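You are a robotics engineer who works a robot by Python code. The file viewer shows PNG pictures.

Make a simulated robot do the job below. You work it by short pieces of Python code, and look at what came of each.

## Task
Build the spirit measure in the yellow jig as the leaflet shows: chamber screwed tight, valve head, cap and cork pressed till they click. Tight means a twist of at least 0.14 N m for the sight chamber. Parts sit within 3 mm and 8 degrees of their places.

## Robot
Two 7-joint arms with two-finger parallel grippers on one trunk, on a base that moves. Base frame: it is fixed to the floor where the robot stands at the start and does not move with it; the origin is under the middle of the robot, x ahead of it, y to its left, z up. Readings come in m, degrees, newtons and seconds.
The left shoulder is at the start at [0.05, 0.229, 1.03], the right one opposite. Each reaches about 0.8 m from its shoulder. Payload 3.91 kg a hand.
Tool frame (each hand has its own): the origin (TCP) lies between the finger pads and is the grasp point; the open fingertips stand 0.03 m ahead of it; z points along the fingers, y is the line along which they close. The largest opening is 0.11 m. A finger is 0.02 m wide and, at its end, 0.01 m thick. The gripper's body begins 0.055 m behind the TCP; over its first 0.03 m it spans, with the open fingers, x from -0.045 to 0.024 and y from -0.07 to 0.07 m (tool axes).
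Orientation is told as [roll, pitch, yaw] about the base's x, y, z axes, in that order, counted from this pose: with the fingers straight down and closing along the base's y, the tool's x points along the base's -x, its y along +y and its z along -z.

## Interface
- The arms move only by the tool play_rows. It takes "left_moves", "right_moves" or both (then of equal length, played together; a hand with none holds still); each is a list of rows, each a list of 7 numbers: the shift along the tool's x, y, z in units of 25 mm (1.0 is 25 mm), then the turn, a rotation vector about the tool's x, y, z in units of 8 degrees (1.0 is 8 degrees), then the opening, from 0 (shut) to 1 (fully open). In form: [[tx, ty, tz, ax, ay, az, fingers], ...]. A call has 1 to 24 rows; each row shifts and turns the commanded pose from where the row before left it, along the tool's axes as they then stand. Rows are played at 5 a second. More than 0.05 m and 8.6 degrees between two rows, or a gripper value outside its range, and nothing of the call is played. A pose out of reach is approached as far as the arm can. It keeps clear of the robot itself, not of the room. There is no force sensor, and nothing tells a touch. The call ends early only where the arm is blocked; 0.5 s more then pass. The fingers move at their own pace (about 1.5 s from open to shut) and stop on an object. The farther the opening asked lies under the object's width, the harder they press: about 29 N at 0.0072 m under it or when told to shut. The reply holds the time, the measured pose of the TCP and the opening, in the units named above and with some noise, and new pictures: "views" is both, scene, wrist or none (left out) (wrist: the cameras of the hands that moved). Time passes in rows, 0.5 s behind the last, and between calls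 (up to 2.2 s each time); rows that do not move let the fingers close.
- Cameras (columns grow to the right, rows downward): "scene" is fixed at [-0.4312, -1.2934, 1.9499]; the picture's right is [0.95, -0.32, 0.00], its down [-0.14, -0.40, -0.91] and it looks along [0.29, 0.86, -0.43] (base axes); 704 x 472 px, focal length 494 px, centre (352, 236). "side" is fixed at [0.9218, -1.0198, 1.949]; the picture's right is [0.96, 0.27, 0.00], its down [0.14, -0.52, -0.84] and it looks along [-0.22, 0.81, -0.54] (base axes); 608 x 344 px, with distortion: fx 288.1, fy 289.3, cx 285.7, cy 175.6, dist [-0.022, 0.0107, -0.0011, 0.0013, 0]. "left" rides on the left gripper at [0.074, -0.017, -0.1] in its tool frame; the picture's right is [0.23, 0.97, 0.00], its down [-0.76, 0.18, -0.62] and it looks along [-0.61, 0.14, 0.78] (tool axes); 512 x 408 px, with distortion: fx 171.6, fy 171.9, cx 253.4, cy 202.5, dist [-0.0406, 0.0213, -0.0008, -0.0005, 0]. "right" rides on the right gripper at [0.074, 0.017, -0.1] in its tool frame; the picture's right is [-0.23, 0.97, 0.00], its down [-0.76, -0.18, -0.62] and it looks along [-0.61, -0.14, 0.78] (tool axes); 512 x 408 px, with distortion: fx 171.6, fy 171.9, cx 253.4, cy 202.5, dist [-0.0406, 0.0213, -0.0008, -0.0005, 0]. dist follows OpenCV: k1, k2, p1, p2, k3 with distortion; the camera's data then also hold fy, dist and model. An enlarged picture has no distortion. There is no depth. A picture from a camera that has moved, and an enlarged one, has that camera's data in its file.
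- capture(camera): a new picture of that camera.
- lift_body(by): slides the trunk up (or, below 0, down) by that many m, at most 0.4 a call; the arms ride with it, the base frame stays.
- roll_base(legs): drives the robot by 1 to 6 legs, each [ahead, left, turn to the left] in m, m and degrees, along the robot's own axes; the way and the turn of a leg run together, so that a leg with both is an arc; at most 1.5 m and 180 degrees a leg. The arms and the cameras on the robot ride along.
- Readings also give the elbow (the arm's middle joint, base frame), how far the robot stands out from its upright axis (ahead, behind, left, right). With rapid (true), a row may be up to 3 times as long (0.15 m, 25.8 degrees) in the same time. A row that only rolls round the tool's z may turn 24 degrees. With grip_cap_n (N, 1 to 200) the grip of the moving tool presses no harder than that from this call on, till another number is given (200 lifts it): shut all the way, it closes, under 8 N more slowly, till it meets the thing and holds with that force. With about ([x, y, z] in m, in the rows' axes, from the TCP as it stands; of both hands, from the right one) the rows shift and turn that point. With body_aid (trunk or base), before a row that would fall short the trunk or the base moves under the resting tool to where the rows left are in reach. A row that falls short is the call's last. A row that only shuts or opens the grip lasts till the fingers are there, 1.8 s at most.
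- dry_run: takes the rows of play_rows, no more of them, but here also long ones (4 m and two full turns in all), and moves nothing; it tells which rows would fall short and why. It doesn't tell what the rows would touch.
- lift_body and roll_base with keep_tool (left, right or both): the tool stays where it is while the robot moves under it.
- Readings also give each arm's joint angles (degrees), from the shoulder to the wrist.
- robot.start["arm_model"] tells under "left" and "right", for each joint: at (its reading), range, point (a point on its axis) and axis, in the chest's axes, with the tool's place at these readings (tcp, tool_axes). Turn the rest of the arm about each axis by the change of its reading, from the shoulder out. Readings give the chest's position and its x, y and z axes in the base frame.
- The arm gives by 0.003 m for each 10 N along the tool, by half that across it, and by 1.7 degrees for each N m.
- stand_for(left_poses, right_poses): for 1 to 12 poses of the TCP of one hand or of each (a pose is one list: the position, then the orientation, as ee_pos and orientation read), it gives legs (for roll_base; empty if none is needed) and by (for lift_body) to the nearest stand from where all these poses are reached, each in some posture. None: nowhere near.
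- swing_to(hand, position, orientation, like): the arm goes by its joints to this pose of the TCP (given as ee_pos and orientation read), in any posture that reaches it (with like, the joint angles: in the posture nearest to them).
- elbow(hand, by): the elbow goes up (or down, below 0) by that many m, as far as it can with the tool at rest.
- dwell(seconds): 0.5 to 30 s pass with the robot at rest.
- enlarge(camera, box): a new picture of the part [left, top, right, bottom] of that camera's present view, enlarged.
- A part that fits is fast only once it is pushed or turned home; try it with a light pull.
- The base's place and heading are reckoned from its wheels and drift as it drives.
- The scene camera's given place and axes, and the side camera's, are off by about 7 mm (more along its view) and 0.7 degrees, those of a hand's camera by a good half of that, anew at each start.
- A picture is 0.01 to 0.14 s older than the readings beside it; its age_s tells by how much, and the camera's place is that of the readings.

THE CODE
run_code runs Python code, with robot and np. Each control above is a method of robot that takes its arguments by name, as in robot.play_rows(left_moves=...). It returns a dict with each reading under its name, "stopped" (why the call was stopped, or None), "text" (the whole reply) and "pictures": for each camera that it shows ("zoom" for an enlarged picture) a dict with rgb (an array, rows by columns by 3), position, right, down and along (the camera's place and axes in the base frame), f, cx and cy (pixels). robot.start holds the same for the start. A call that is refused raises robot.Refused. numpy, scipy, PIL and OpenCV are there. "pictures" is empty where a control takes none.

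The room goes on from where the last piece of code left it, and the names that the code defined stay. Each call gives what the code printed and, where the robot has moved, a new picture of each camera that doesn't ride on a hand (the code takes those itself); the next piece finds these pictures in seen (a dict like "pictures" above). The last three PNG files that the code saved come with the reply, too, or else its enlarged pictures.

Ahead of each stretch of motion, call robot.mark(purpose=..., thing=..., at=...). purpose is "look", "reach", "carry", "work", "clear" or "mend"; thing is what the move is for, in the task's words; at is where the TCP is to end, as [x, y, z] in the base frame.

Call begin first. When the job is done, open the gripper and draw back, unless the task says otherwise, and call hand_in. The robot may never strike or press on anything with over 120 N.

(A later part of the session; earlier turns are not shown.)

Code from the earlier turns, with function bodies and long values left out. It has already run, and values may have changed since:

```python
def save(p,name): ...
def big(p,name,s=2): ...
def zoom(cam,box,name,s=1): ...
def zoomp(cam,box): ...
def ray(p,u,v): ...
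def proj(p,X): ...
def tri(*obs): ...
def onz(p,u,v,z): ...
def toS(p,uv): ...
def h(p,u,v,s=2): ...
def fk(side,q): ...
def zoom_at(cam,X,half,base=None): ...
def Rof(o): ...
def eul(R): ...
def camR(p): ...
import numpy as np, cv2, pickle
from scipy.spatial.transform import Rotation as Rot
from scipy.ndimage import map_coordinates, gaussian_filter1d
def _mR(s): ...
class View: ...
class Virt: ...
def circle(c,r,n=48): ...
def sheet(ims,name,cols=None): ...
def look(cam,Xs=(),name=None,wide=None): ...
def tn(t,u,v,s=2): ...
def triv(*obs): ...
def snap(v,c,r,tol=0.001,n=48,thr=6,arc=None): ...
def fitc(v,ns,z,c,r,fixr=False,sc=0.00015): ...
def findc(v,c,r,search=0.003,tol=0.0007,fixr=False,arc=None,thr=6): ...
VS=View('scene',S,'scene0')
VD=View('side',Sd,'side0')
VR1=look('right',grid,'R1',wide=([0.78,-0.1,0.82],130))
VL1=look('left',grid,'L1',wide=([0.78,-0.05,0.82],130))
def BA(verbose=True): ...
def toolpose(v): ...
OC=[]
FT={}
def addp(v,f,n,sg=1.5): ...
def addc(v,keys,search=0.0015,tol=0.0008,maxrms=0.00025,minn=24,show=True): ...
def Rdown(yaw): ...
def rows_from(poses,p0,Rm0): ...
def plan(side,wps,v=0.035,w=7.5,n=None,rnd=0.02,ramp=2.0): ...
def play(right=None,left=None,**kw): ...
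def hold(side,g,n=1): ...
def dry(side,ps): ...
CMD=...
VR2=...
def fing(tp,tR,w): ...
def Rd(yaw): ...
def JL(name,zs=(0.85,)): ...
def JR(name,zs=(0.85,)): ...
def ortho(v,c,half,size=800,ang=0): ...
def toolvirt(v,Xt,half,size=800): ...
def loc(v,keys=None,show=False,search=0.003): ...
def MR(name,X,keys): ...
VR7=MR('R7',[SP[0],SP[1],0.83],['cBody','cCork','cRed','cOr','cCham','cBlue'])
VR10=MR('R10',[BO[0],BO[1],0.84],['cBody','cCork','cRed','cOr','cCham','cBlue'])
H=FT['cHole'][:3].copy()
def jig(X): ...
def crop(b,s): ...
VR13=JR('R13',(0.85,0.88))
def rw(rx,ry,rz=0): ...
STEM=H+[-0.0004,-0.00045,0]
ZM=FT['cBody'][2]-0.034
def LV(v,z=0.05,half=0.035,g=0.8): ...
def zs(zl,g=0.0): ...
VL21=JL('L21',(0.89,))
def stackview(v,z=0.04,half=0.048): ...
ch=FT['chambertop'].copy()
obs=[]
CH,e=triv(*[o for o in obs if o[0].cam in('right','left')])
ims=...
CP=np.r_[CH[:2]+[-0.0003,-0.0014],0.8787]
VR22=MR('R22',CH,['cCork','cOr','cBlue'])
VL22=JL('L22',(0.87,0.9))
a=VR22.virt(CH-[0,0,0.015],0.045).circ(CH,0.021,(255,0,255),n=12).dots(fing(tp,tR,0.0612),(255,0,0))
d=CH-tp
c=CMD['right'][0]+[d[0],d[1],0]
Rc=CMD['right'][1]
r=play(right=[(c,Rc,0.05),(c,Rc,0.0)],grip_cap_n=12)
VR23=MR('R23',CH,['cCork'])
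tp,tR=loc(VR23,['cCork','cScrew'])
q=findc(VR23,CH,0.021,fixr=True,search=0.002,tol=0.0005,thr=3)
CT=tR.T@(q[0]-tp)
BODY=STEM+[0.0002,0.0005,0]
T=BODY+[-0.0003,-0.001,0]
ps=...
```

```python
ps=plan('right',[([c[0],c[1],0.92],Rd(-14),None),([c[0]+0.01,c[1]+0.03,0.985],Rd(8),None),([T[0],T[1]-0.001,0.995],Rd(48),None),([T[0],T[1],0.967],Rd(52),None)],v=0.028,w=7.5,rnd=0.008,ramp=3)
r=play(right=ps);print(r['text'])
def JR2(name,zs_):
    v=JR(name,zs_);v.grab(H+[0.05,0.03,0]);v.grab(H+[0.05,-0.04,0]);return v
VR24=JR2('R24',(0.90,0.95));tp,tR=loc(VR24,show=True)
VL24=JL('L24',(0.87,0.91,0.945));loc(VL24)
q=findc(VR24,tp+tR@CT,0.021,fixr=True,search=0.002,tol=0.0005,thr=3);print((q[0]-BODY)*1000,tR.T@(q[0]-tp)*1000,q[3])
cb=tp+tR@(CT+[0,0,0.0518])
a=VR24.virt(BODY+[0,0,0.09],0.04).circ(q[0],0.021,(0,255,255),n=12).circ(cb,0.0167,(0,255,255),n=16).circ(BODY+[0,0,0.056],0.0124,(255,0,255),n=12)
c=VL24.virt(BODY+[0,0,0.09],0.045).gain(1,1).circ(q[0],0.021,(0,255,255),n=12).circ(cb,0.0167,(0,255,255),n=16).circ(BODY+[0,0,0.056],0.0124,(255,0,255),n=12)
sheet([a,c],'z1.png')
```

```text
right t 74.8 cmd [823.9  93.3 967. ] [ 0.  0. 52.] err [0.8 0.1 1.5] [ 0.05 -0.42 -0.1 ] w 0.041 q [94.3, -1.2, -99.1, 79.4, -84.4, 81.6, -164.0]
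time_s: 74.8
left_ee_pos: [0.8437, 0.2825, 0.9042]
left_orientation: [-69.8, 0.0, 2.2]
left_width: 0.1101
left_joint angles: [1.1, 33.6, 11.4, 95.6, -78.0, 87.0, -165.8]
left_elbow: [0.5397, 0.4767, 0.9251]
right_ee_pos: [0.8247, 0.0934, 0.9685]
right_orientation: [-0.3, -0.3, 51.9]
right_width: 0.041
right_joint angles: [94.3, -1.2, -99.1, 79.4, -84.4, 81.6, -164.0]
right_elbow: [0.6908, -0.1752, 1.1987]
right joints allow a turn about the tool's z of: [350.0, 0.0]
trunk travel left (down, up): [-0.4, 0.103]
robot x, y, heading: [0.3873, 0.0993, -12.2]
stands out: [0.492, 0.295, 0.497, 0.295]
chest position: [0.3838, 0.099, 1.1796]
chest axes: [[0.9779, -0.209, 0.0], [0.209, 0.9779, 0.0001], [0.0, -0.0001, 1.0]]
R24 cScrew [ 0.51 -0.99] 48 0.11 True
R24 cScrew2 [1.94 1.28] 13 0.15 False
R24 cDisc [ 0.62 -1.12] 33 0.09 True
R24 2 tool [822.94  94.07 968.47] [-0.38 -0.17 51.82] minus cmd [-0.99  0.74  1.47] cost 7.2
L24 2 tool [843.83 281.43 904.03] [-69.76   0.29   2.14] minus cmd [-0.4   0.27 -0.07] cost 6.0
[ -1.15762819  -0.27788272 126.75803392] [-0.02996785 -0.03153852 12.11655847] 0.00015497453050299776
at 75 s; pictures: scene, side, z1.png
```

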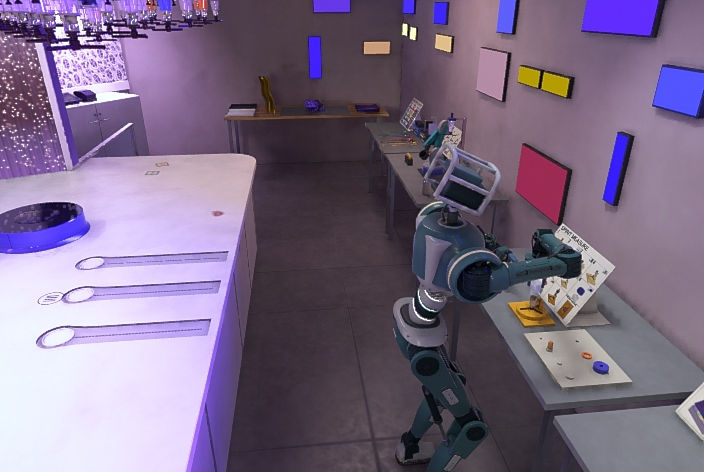

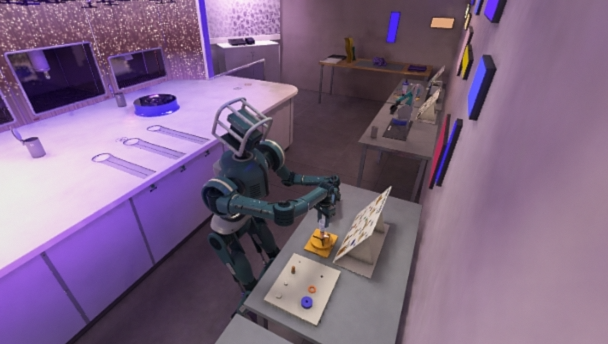

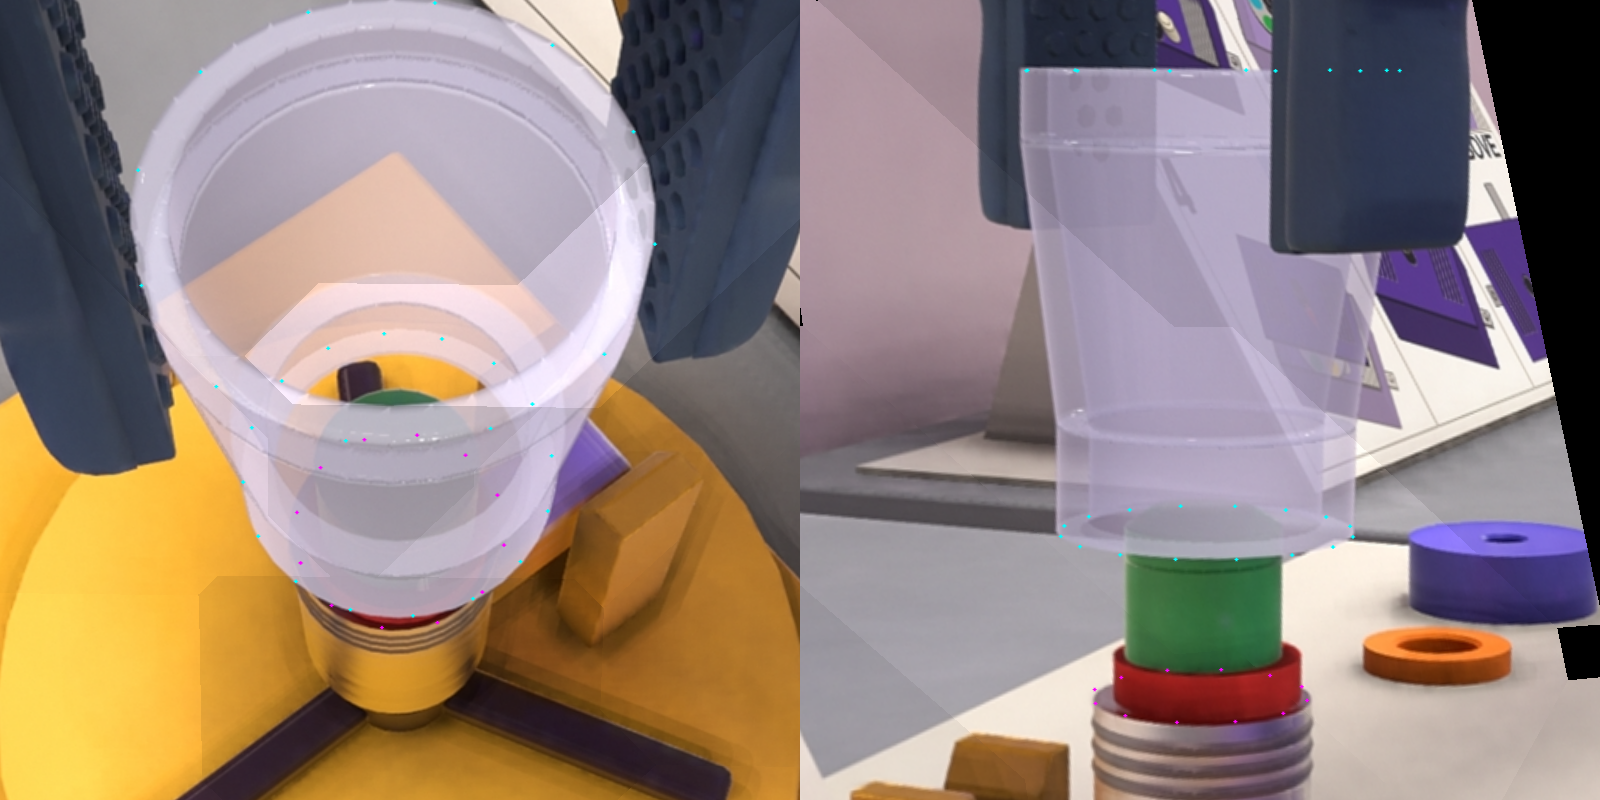

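```python
FIX=rw(-0.03,0.3)
c=CMD['right'][0]+[0.0007,0.00043,0]
ps=plan('right',[([c[0],c[1],0.962],Rd(52),None),([c[0],c[1],0.9435],None,None)],v=0.005,rnd=0.0005,ramp=2)
r=play(right=ps)
def chamber_state(n):
    vr=JR2('R%d'%n,(0.90,0.93));tp,tR=loc(vr)
    vl=JL('L%d'%n,(0.87,0.91));loc(vl)
    q=findc(vr,tp+tR@CT,0.021,fixr=True,search=0.002,tol=0.0005,thr=3)
    print('top-BODY',((q[0]-BODY)*1000).round(2),'in tool',(tR.T@(q[0]-tp)*1000).round(2),round(q[3]*1000,2))
    cb=tp+tR@(CT+[0,0,0.0518])
    a=vr.virt(BODY+[0,0,0.08],0.045)
    c=vl.virt(BODY+[0,0,0.058],0.055).gain(1,1).circ(q[0],0.021,(0,255,255),n=12).circ(cb,0.0167,(0,255,255),n=16).circ(BODY+[0,0,0.022],0.0124,(255,0,255),n=12)
    return vr,vl,a,c
VR25,VL25,a,c_=chamber_state(25);sheet([a,c_],'z1.png')
```

```text
right t 76.4 cmd [824.6  93.8 943.5] [ 0.2  0.2 52. ] err [ 0.3 -0.1  2.7] [ 0.17 -0.28 -0.2 ] w 0.041 q [92.0, -1.7, -100.5, 78.2, -85.6, 79.9, -164.6]
R25 2 tool [824.57  94.2  946.61] [2.300e-01 5.000e-02 5.175e+01] minus cmd [-0.05  0.44  3.11] cost 7.1
L25 2 tool [843.78 281.45 904.17] [-69.73   0.28   2.14] minus cmd [-0.45  0.3   0.07] cost 7.2
top-BODY [ 3.300e-01 -5.000e-02  1.049e+02] in tool [-6.000e-02  1.000e-02  1.212e+01] 0.15
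at 76 s; pictures: scene, side, z1.png
```

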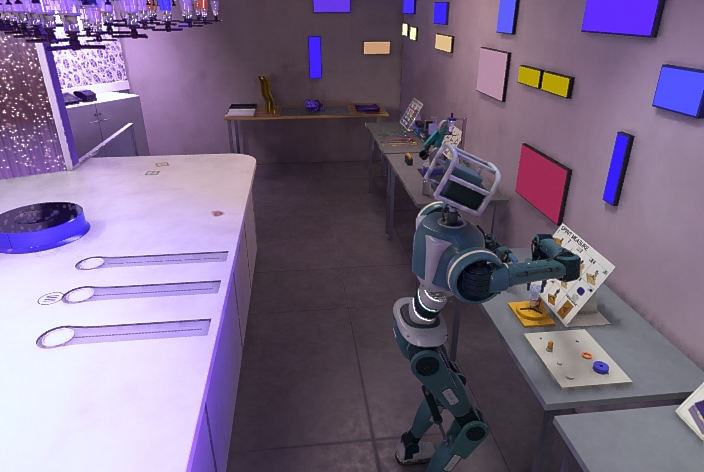

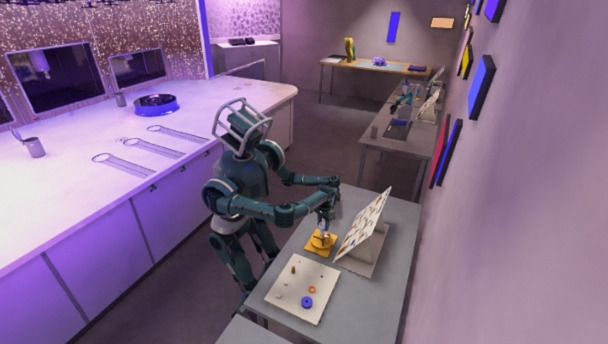

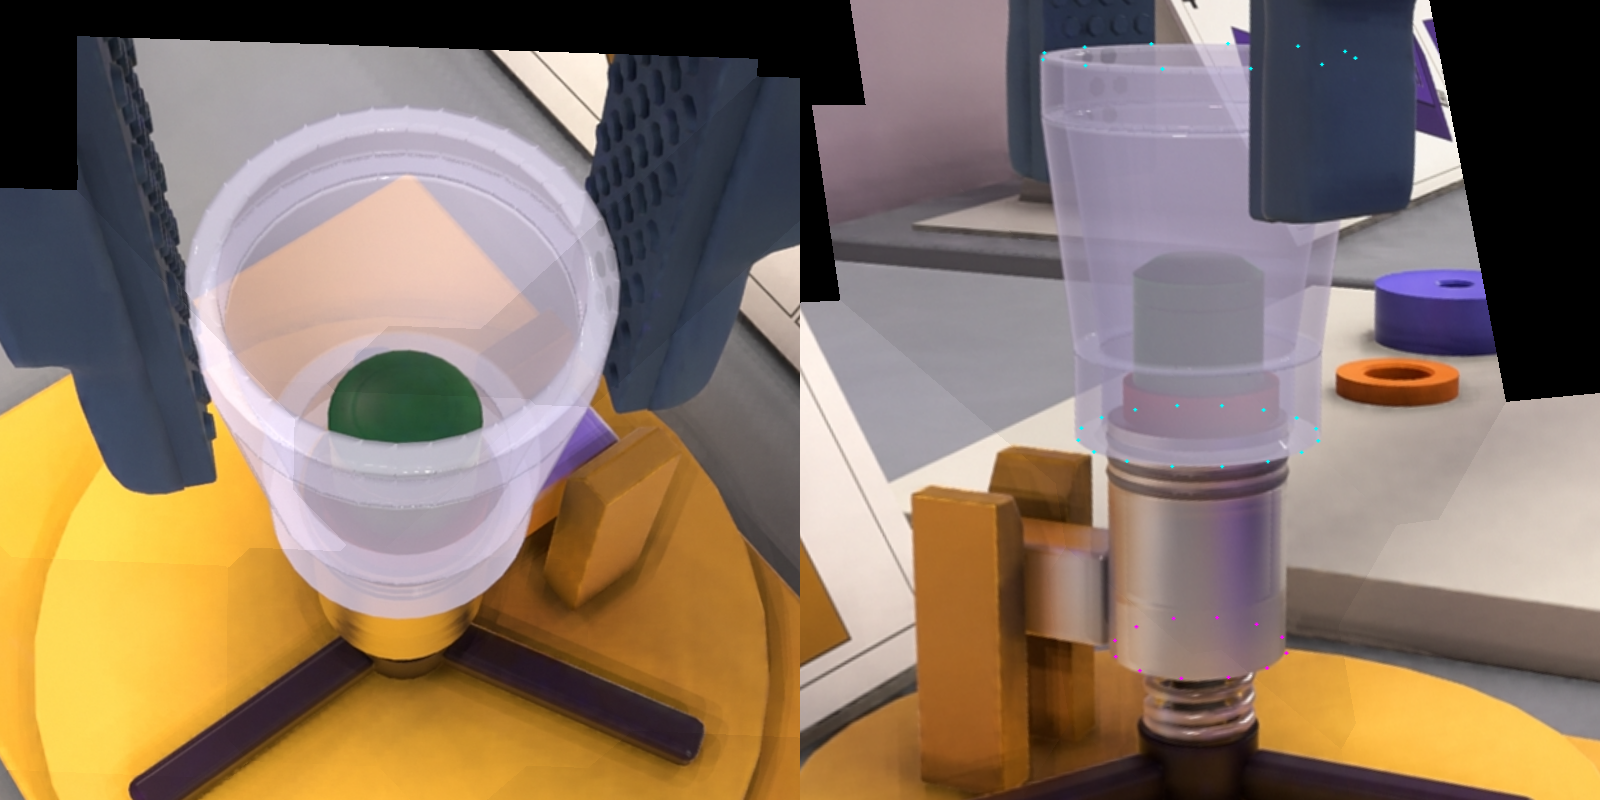

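```python
robot.mark(purpose='work',thing='sight chamber (screw it tight)',at=[BODY[0],BODY[1],0.939])
def turn(deg,feed,step=15,g=0.0):
    p,Rc,_=CMD['right'];n=int(np.ceil(abs(deg)/step))
    return [(p+np.array([0,0,-feed*(i+1)/n]),Rc@Rot.from_rotvec([0,0,np.radians(deg*(i+1)/n)]).as_matrix(),g) for i in range(n)]
try:
    r=play(right=turn(120,0.0012))
except robot.Refused as e:
    print('refused',e);r=play(right=turn(120,0.0012,8.5))
VR26,VL26,a,c_=chamber_state(26);sheet([a,c_],'z1.png')
```

```text
right t 78.4 cmd [824.6  93.8 942.3] [ -0.3   0.1 -68. ] err [1.8 0.2 3.5] [ 0.16 -0.35  0.2 ] w 0.041 q [93.8, -2.2, -103.4, 78.2, -83.3, 77.4, -45.1]
R26 3 tool [824.57  94.36 945.45] [  0.11   0.19 -67.81] minus cmd [-0.06  0.6   3.15] cost 4.9
L26 2 tool [843.7  281.39 904.19] [-69.74   0.3    2.14] minus cmd [-0.53  0.24  0.09] cost 7.5
top-BODY [  0.41  -0.16 103.74] in tool [-0.24 -0.03 12.12] 0.06
at 78 s; pictures: scene, side, z1.png
```

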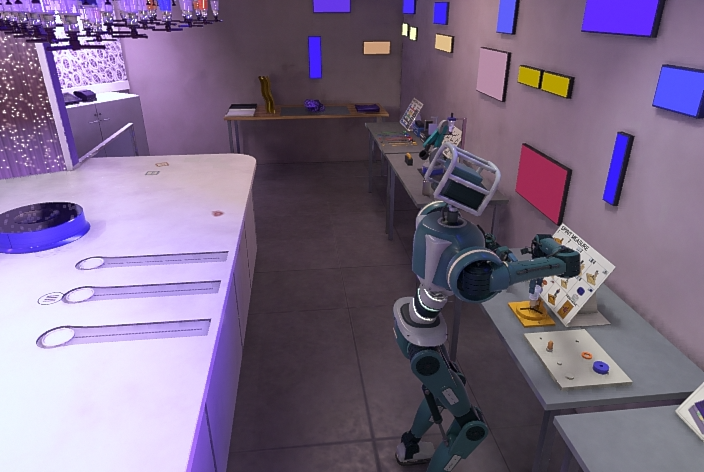

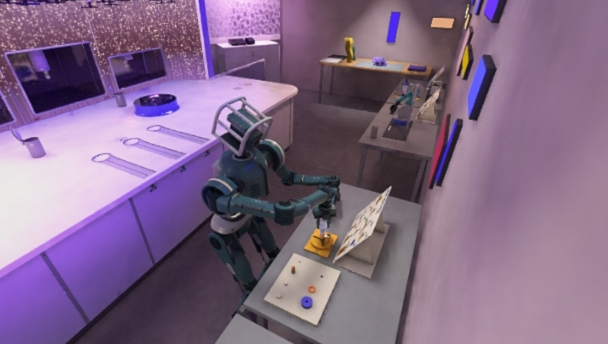

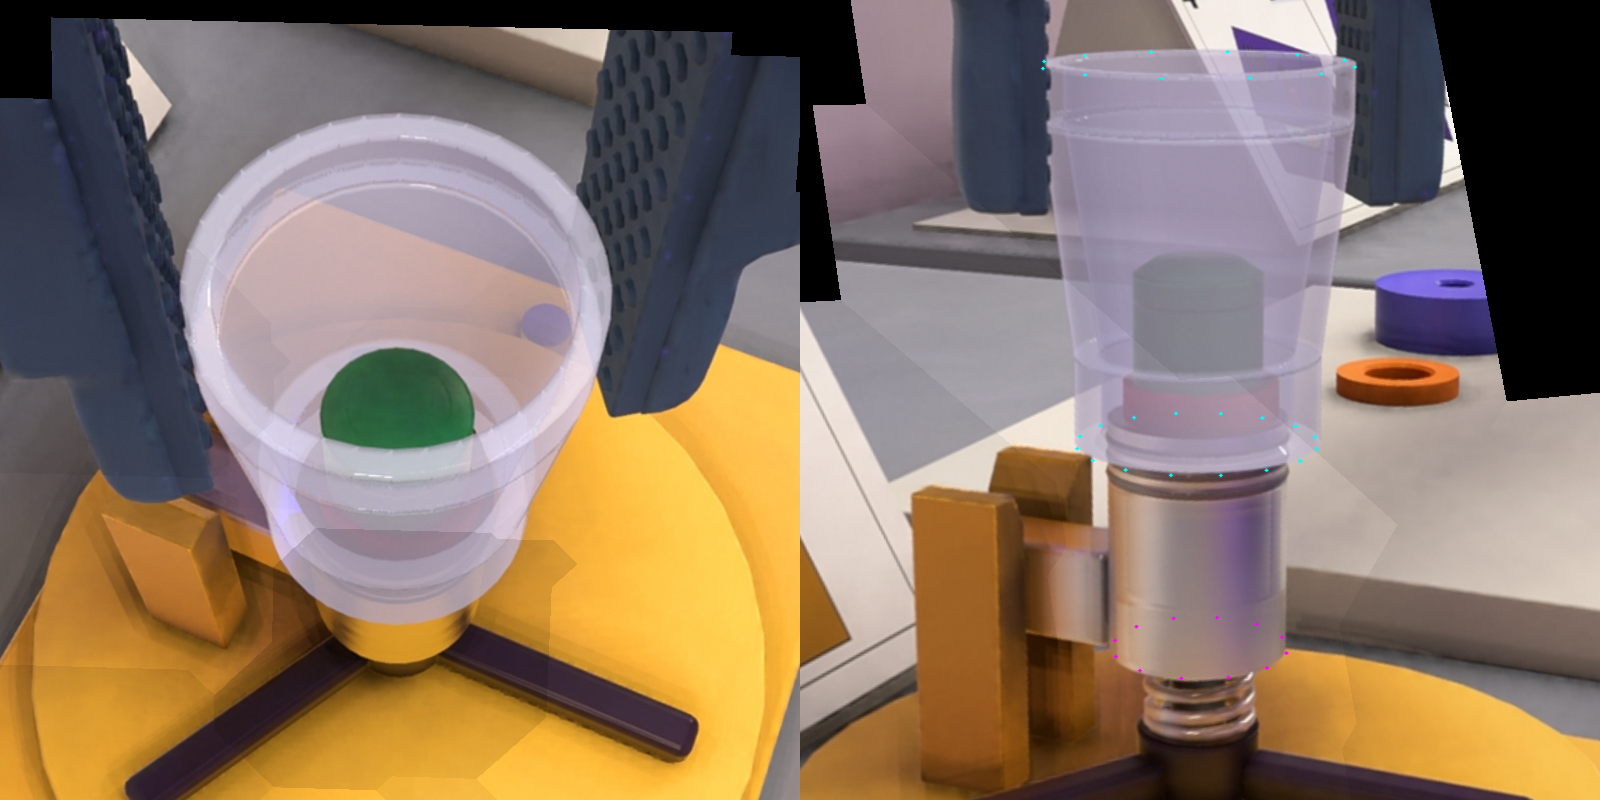

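```python
def zedge(v,rad,z0,z1,az=(85,120),ctr=None):
    ctr=BODY if ctr is None else ctr
    zz=np.arange(z0,z1,0.00005);an=np.radians(np.linspace(az[0],az[1],21))
    X=ctr+np.stack([rad*np.cos(an)[None]+0*zz[:,None],rad*np.sin(an)[None]+0*zz[:,None],zz[:,None]+0*an[None]],-1)
    im=v.sample(X)[0].mean(1);g=np.linalg.norm(gaussian_filter1d(im,3,axis=0,order=1),axis=1)
    pk=[i for i in range(1,len(g)-1) if g[i]>g[i-1] and g[i]>=g[i+1]];pk.sort(key=lambda i:-g[i])
    return [(round(zz[i]*1000,2),round(float(g[i]),1)) for i in pk[:4]]
def chz(v): print(v.name,'foot',zedge(v,0.0167,0.042,0.056),'rim',zedge(v,0.021,0.094,0.108)[:3],'body foot',zedge(v,0.0124,0.019,0.027)[:1])
chz(VL25);chz(VL26)
r=play(right=turn(212,0.0020,20))
VR27,VL27,a,c_=chamber_state(27);sheet([a,c_],'z1.png');chz(VL27)
```

```text
L25 foot [(np.float64(48.6), 9.6), (np.float64(51.05), 9.1), (np.float64(53.15), 9.0), (np.float64(52.6), 5.5)] rim [(np.float64(96.5), 3.9), (np.float64(97.0), 3.5), (np.float64(107.8), 3.1)] body foot [(np.float64(21.75), 14.8)]
L26 foot [(np.float64(52.3), 15.7), (np.float64(48.6), 10.1), (np.float64(51.05), 9.7), (np.float64(50.15), 5.9)] rim [(np.float64(107.2), 5.6), (np.float64(96.2), 3.3), (np.float64(95.65), 3.2)] body foot [(np.float64(21.75), 15.6)]
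right t 81.0 cmd [824.6  93.8 940.3] [ 0.3  0.1 80. ] err [0.2 0.8 3.6] [ 0.11 -0.42 -0.  ] w 0.041 q [104.0, -6.0, -116.5, 78.0, -68.8, 66.6, 164.2]
R27 3 tool [824.56  94.64 944.04] [ 4.000e-02 -3.000e-02  7.996e+01] minus cmd [-0.07  0.88  3.74] cost 12.2
L27 2 tool [843.62 281.4  904.18] [-69.74   0.29   2.13] minus cmd [-0.62  0.25  0.08] cost 7.3
top-BODY [  0.38   0.4  102.34] in tool [-0.1  -0.04 12.12] 0.15
L27 foot [(np.float64(48.5), 10.0), (np.float64(50.8), 7.8), (np.float64(50.1), 5.7), (np.float64(49.45), 2.7)] rim [(np.float64(105.95), 5.0), (np.float64(94.65), 3.6), (np.float64(102.9), 3.4)] body foot [(np.float64(21.7), 15.5)]
at 81 s; pictures: scene, side, z1.png
```

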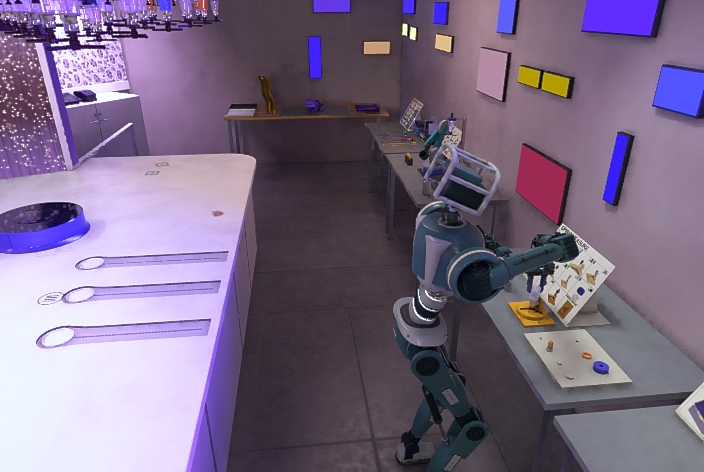

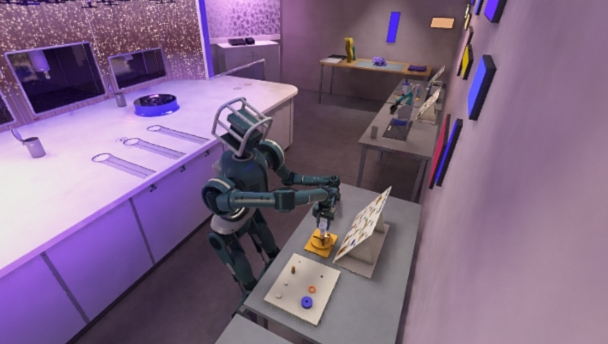

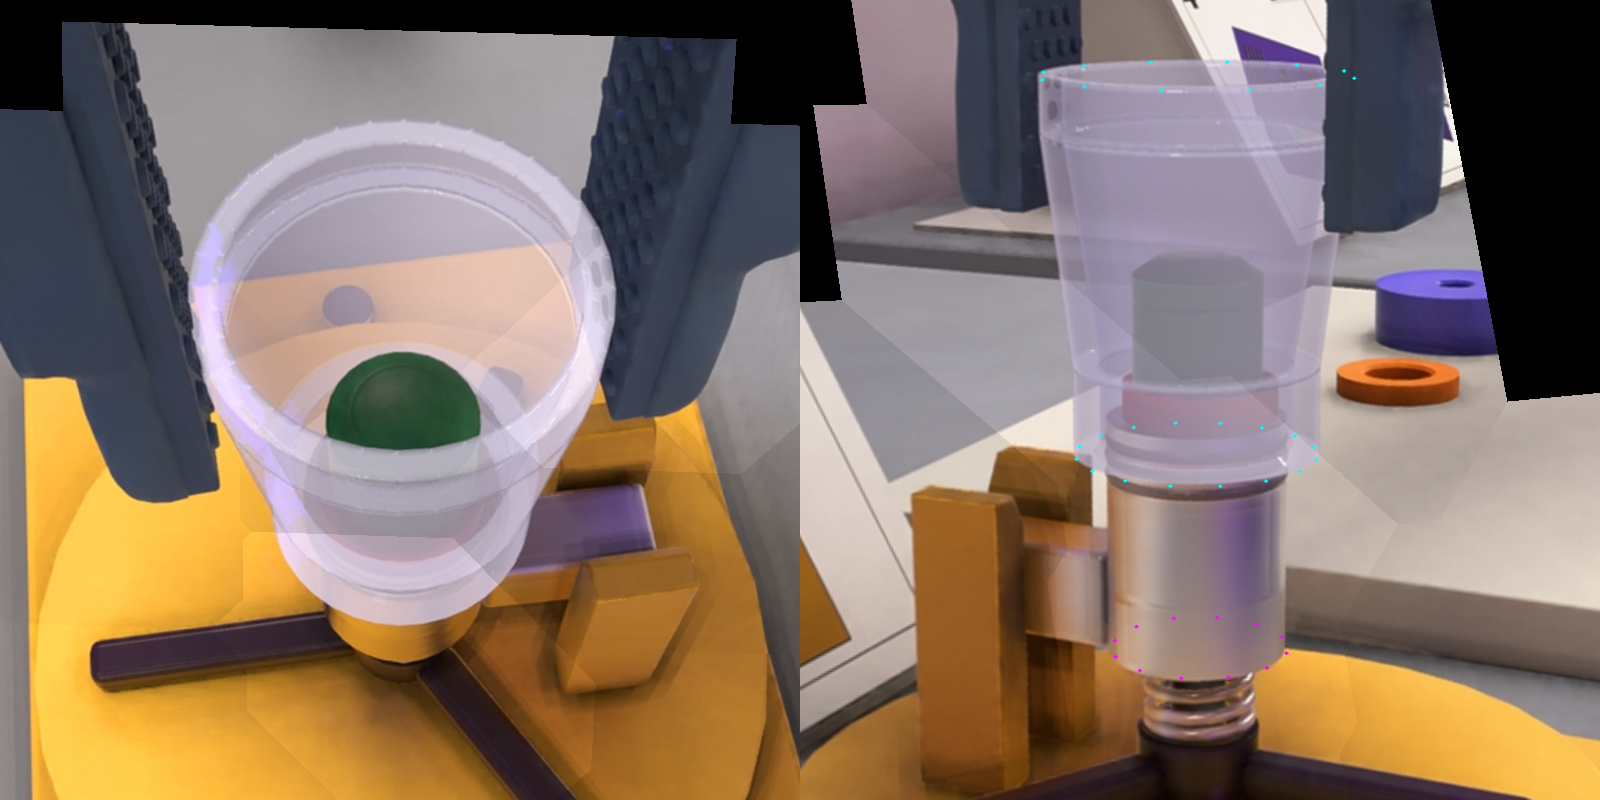

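```python
def regrip(back,dz,cap=12):
    p,Rc,_=CMD['right']
    ps=[(p+[0,0,dz],Rc,0.0),(p+[0,0,dz],Rc,0.053)] if dz else [(p,Rc,0.053)]
    keep=CMD['right'];CMD['right']=ps[-1];ps+=turn(-back,0,23.8,0.053);CMD['right']=keep
    ps+=[(ps[-1][0],ps[-1][1],0.0)]
    return play(right=ps,grip_cap_n=cap)
r=regrip(332,0.0023)
r=play(right=turn(332,0.0024+0.0006,21))
VR28,VL28,a,c_=chamber_state(28);sheet([a,c_],'z1.png');chz(VL28)
```

```text
right t 85.9 cmd [824.6  93.8 942.6] [ 0.2  0.2 52. ] err [ 0.6 -0.1  1.3] [ 0.23 -0.2  -0.  ] w 0.0411 q [91.8, -1.6, -100.2, 78.3, -86.0, 80.3, -164.7]
right t 89.5 cmd [824.6  93.8 939.6] [ 0.3  0.1 80. ] err [-0.1 -0.4  3. ] [-0.25 -0.15 -0.4 ] w 0.0411 q [104.0, -6.1, -116.4, 77.9, -68.9, 67.1, 164.6]
R28 3 tool [824.31  94.14 942.17] [ 0.08  0.3  79.57] minus cmd [-0.31  0.38  2.57] cost 7.6
L28 2 tool [843.8  281.39 904.09] [-69.74   0.29   2.14] minus cmd [-0.43  0.24 -0.02] cost 7.2
top-BODY [ 2.0000e-02 -8.0000e-02  1.0046e+02] in tool [-0.16  0.07 12.12] 0.24
L28 foot [(np.float64(48.5), 7.1), (np.float64(50.75), 3.4), (np.float64(53.4), 2.3), (np.float64(52.55), 1.3)] rim [(np.float64(104.05), 6.9), (np.float64(100.55), 4.5), (np.float64(103.3), 3.3)] body foot [(np.float64(21.75), 15.6)]
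at 90 s; pictures: scene, side, z1.png
```

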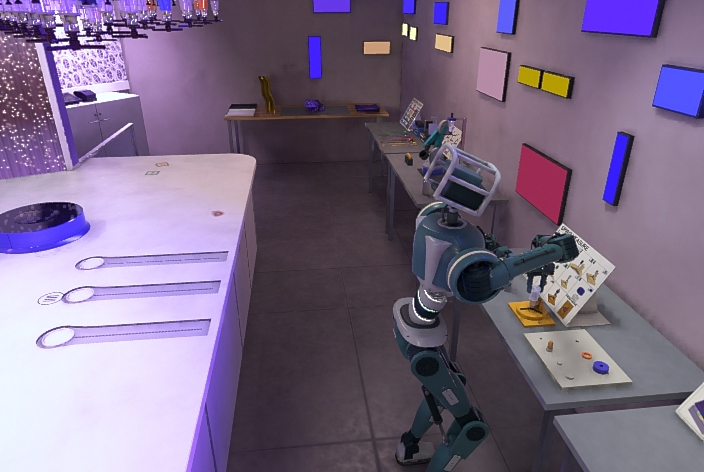

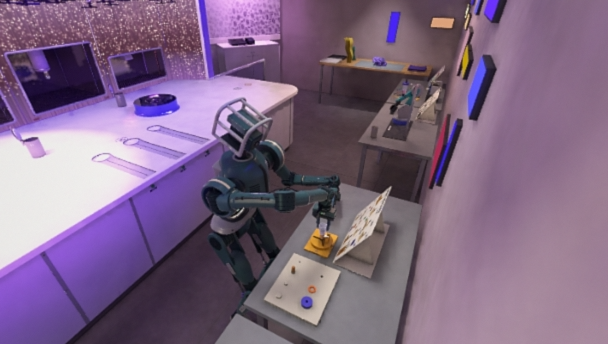

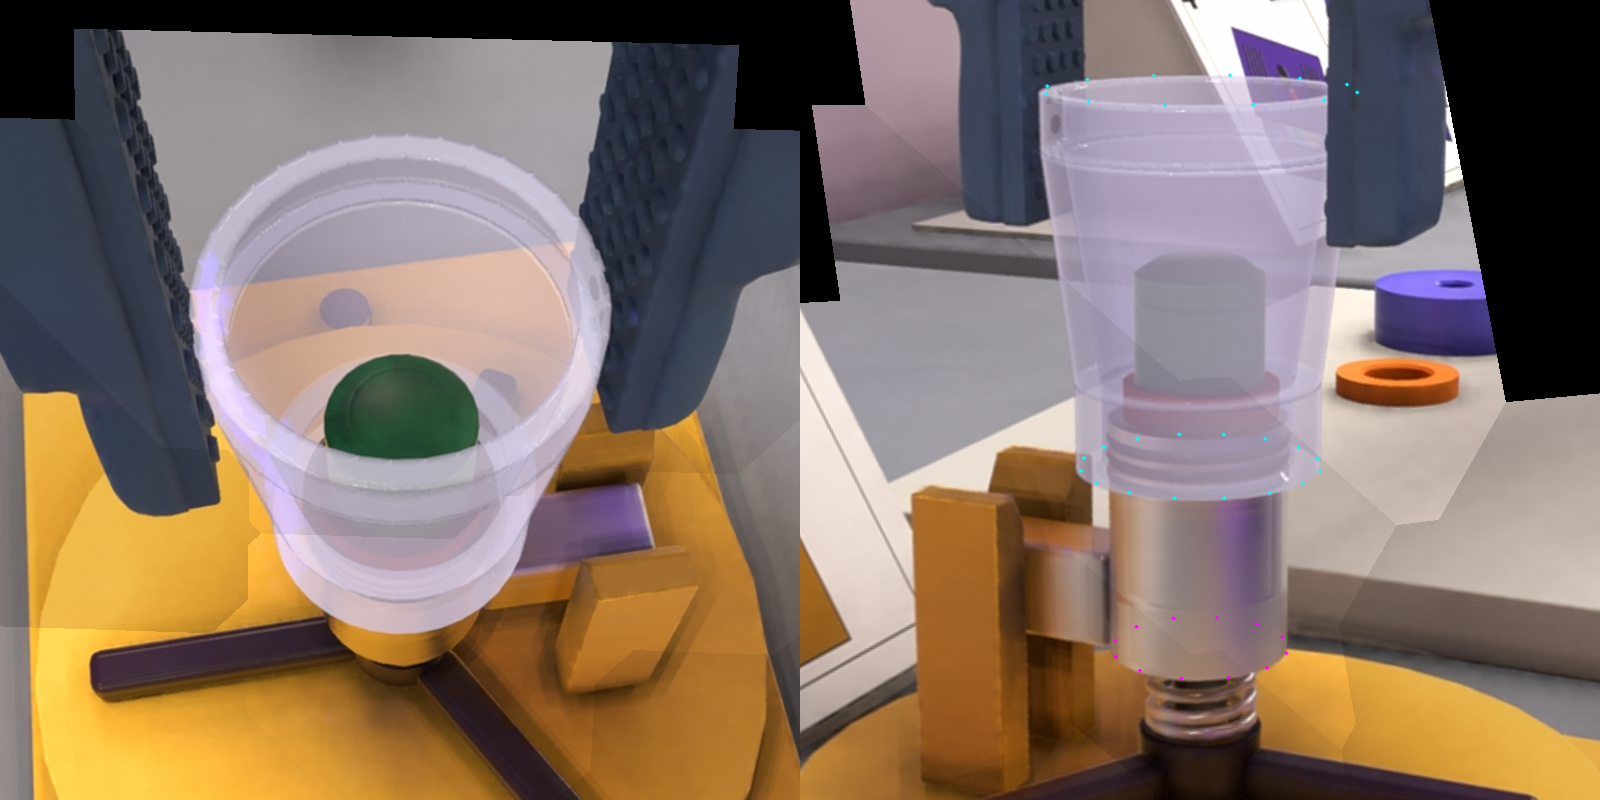

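```python
def arms(v):
    """angle of the plunger's arms against the leaflet's"""
    an=np.radians(np.arange(-14,14.01,0.1));out=[]
    for k in range(3):
        rr=np.linspace(0.03,0.044,12);A=np.radians(167.4+120*k)+an
        X=STEM+np.stack([rr[None]*np.cos(A)[:,None],rr[None]*np.sin(A)[:,None],0.0065+0*A[:,None]+0*rr[None]],-1)
        im,ok=v.sample(X);dk=((im[...,0]<110)&(im[...,1]<90)&ok).mean(1)
        out.append(round(float(np.degrees((an*dk).sum()/max(dk.sum(),1e-6))),1) if dk.max()>0.7 else None)
    return out
print('arms',arms(VR13),arms(VR25),arms(VR27),arms(VR28))
r=regrip(332,0.0011)
r=play(right=turn(252,0.0019,21))
VR29,VL29,a,c_=chamber_state(29);sheet([a,c_],'z1.png');chz(VL29);print(arms(VR29))
```

```text
arms [3.5, 3.5, -3.3] [0.6, -0.6, -2.2] [1.1, -0.1, 8.4] [2.5, 0.2, 8.4]
right t 94.2 cmd [824.6  93.8 940.7] [ 0.2  0.2 52. ] err [-0.  -0.6  1.9] [-0.19 -0.26  0.  ] w 0.0415 q [91.3, -1.8, -100.3, 78.0, -86.5, 80.2, -164.7]
right t 97.1 cmd [824.6  93.8 938.8] [ 1.0e-01 -3.0e-01  1.6e+02] err [0.6 0.5 1.9] [ 0.1  -0.11 -0.5 ] w 0.0416 q [98.0, -3.8, -109.7, 77.7, -77.2, 72.2, 86.4]
R29 3 tool [824.52  94.23 940.21] [-7.0000e-02 -6.0000e-02  1.5963e+02] minus cmd [-0.1   0.47  1.41] cost 8.3
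L29 2 tool [843.8  281.34 904.03] [-69.75   0.3    2.14] minus cmd [-0.43  0.19 -0.07] cost 7.8
top-BODY [7.00e-02 2.00e-02 9.85e+01] in tool [-0.24 -0.02 12.12] 0.16
L29 foot [(np.float64(46.8), 8.5), (np.float64(48.9), 3.7), (np.float64(53.45), 2.4), (np.float64(51.0), 2.0)] rim [(np.float64(102.55), 11.7), (np.float64(98.9), 5.9), (np.float64(101.8), 2.3)] body foot [(np.float64(21.8), 15.2)]
[-6.6, 4.4, -3.5]
at 97 s; pictures: scene, side, z1.png
```

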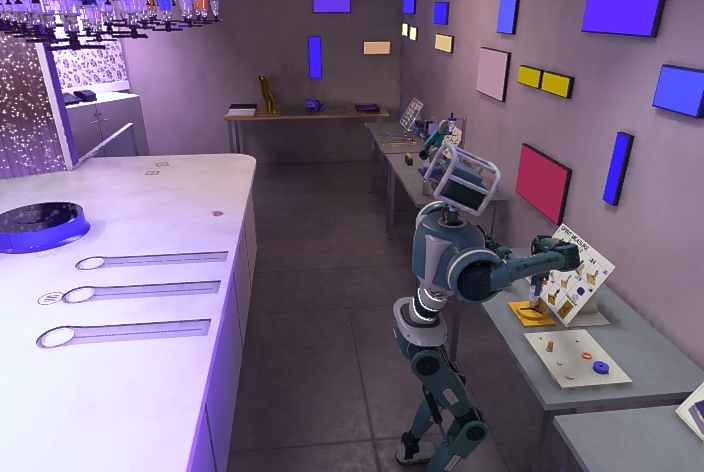

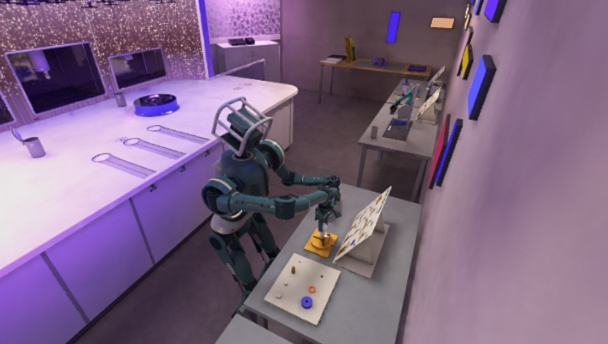

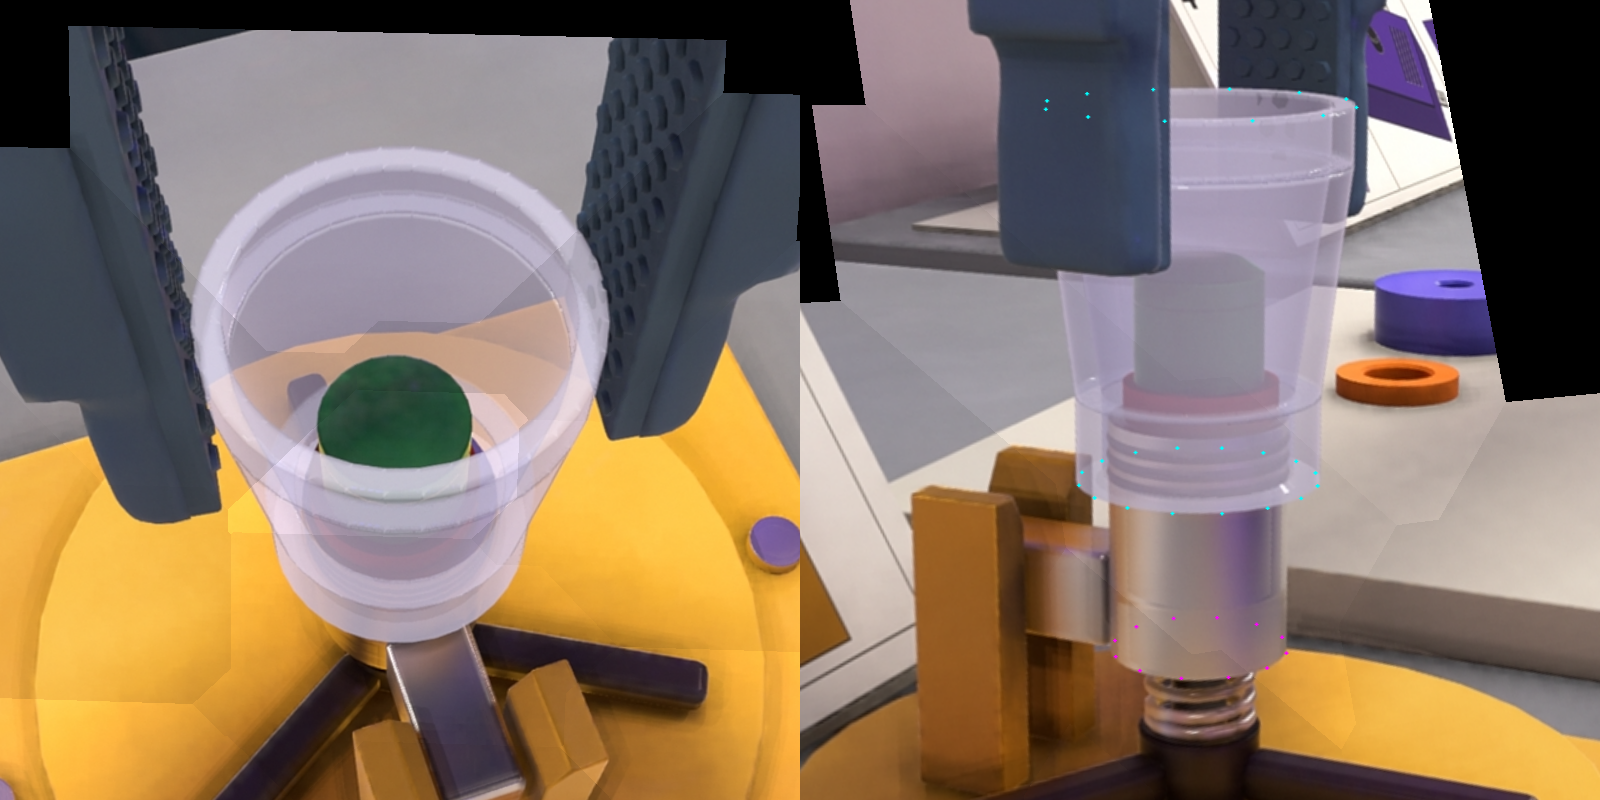

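```python
r=play(right=turn(80,0.0007,20))
VR30,VL30,a,c_=chamber_state(30);chz(VL30)
def lugview(v,z=0.0385):
    o=ortho(v,[H[0]+0.0,H[1],H[2]+z],0.055,ang=-12.6);o[399:401,::8]=(0,255,0);return o
sheet([lugview(VR30,0.0065),c_],'z1.png')
```

```text
right t 98.5 cmd [824.6  93.8 938.1] [ 0.3  0.1 80. ] err [0.1 0.4 2.1] [ 0.26 -0.14 -0.4 ] w 0.0416 q [103.0, -5.6, -115.4, 78.1, -70.2, 67.4, 164.9]
R30 3 tool [824.16  94.36 939.86] [ 1.00e-01 -2.00e-02  7.97e+01] minus cmd [-0.47  0.6   1.76] cost 10.3
L30 2 tool [843.77 281.68 904.21] [-69.8    0.27   2.12] minus cmd [-0.46  0.52  0.11] cost 6.6
top-BODY [-5.000e-02  3.200e-01  9.815e+01] in tool [-0.29  0.02 12.12] 0.14
L30 foot [(np.float64(46.35), 8.6), (np.float64(48.5), 4.6), (np.float64(53.5), 2.2), (np.float64(51.05), 2.0)] rim [(np.float64(102.1), 6.9), (np.float64(98.55), 4.5), (np.float64(101.3), 2.7)] body foot [(np.float64(21.7), 14.8)]
at 98 s; pictures: scene, side, z1.png
```

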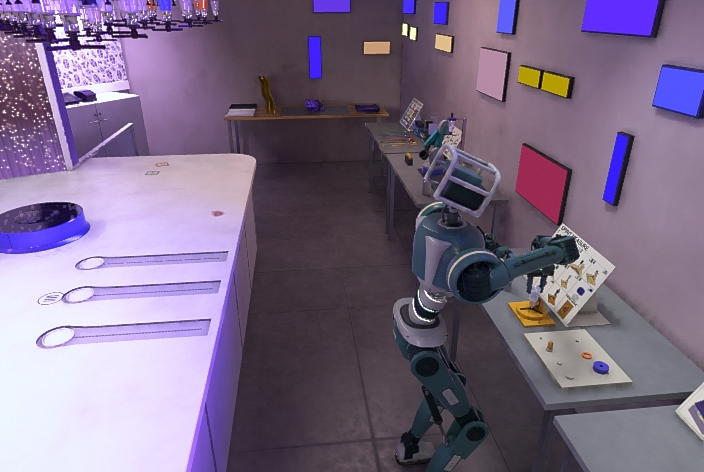

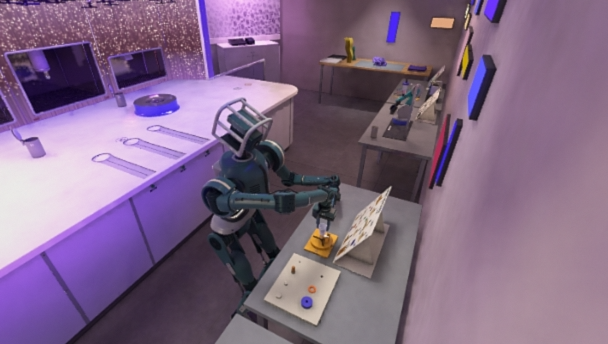

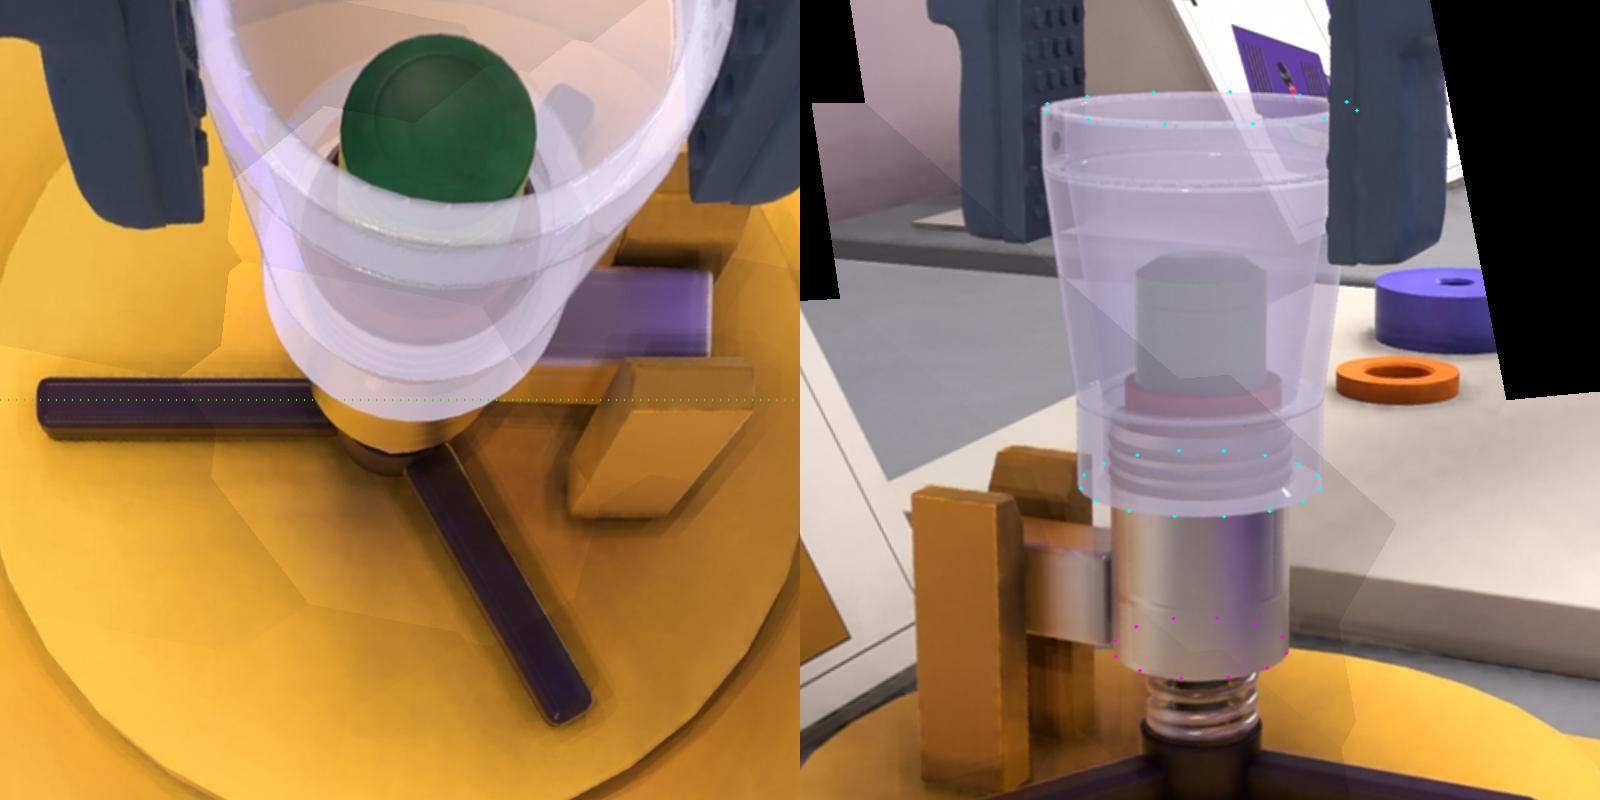

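```python
r=regrip(214,0.0004)
r=play(right=turn(105,0.0008,15))
VR31,VL31,a,c_=chamber_state(31);chz(VL31)
sheet([lugview(VR31),c_],'z1.png')
```

```text
right t 102.1 cmd [824.6  93.8 938.5] [ -0.3   0.1 -66. ] err [0.8 0.  0.4] [-0.04  0.11  0.  ] w 0.0418 q [93.9, -2.5, -103.7, 77.6, -82.7, 77.5, -47.3]
right t 104.1 cmd [824.6  93.8 937.7] [  -0.    -0.3 -171. ] err [ 1.1 -0.3  0.7] [ 0.23 -0.27  0.1 ] w 0.0406 q [97.7, -3.4, -108.5, 78.1, -78.0, 73.1, 57.2]
R31 3 tool [824.34  94.63 939.08] [-2.8000e-01 -1.0000e-02 -1.7088e+02] minus cmd [-0.29  0.87  1.38] cost 9.4
L31 2 tool [843.8  281.71 904.12] [-69.75   0.3    2.14] minus cmd [-0.43  0.55  0.02] cost 7.3
top-BODY [ 2.49  0.96 97.37] in tool [ 2.45 -0.21 12.12] 0.19
L31 foot [(np.float64(46.5), 7.5), (np.float64(48.5), 1.8), (np.float64(49.0), 1.5), (np.float64(51.6), 1.0)] rim [(np.float64(107.5), 1.6), (np.float64(104.45), 1.0), (np.float64(103.3), 0.7)] body foot [(np.float64(22.25), 7.8)]
at 104 s; pictures: scene, side, z1.png
```

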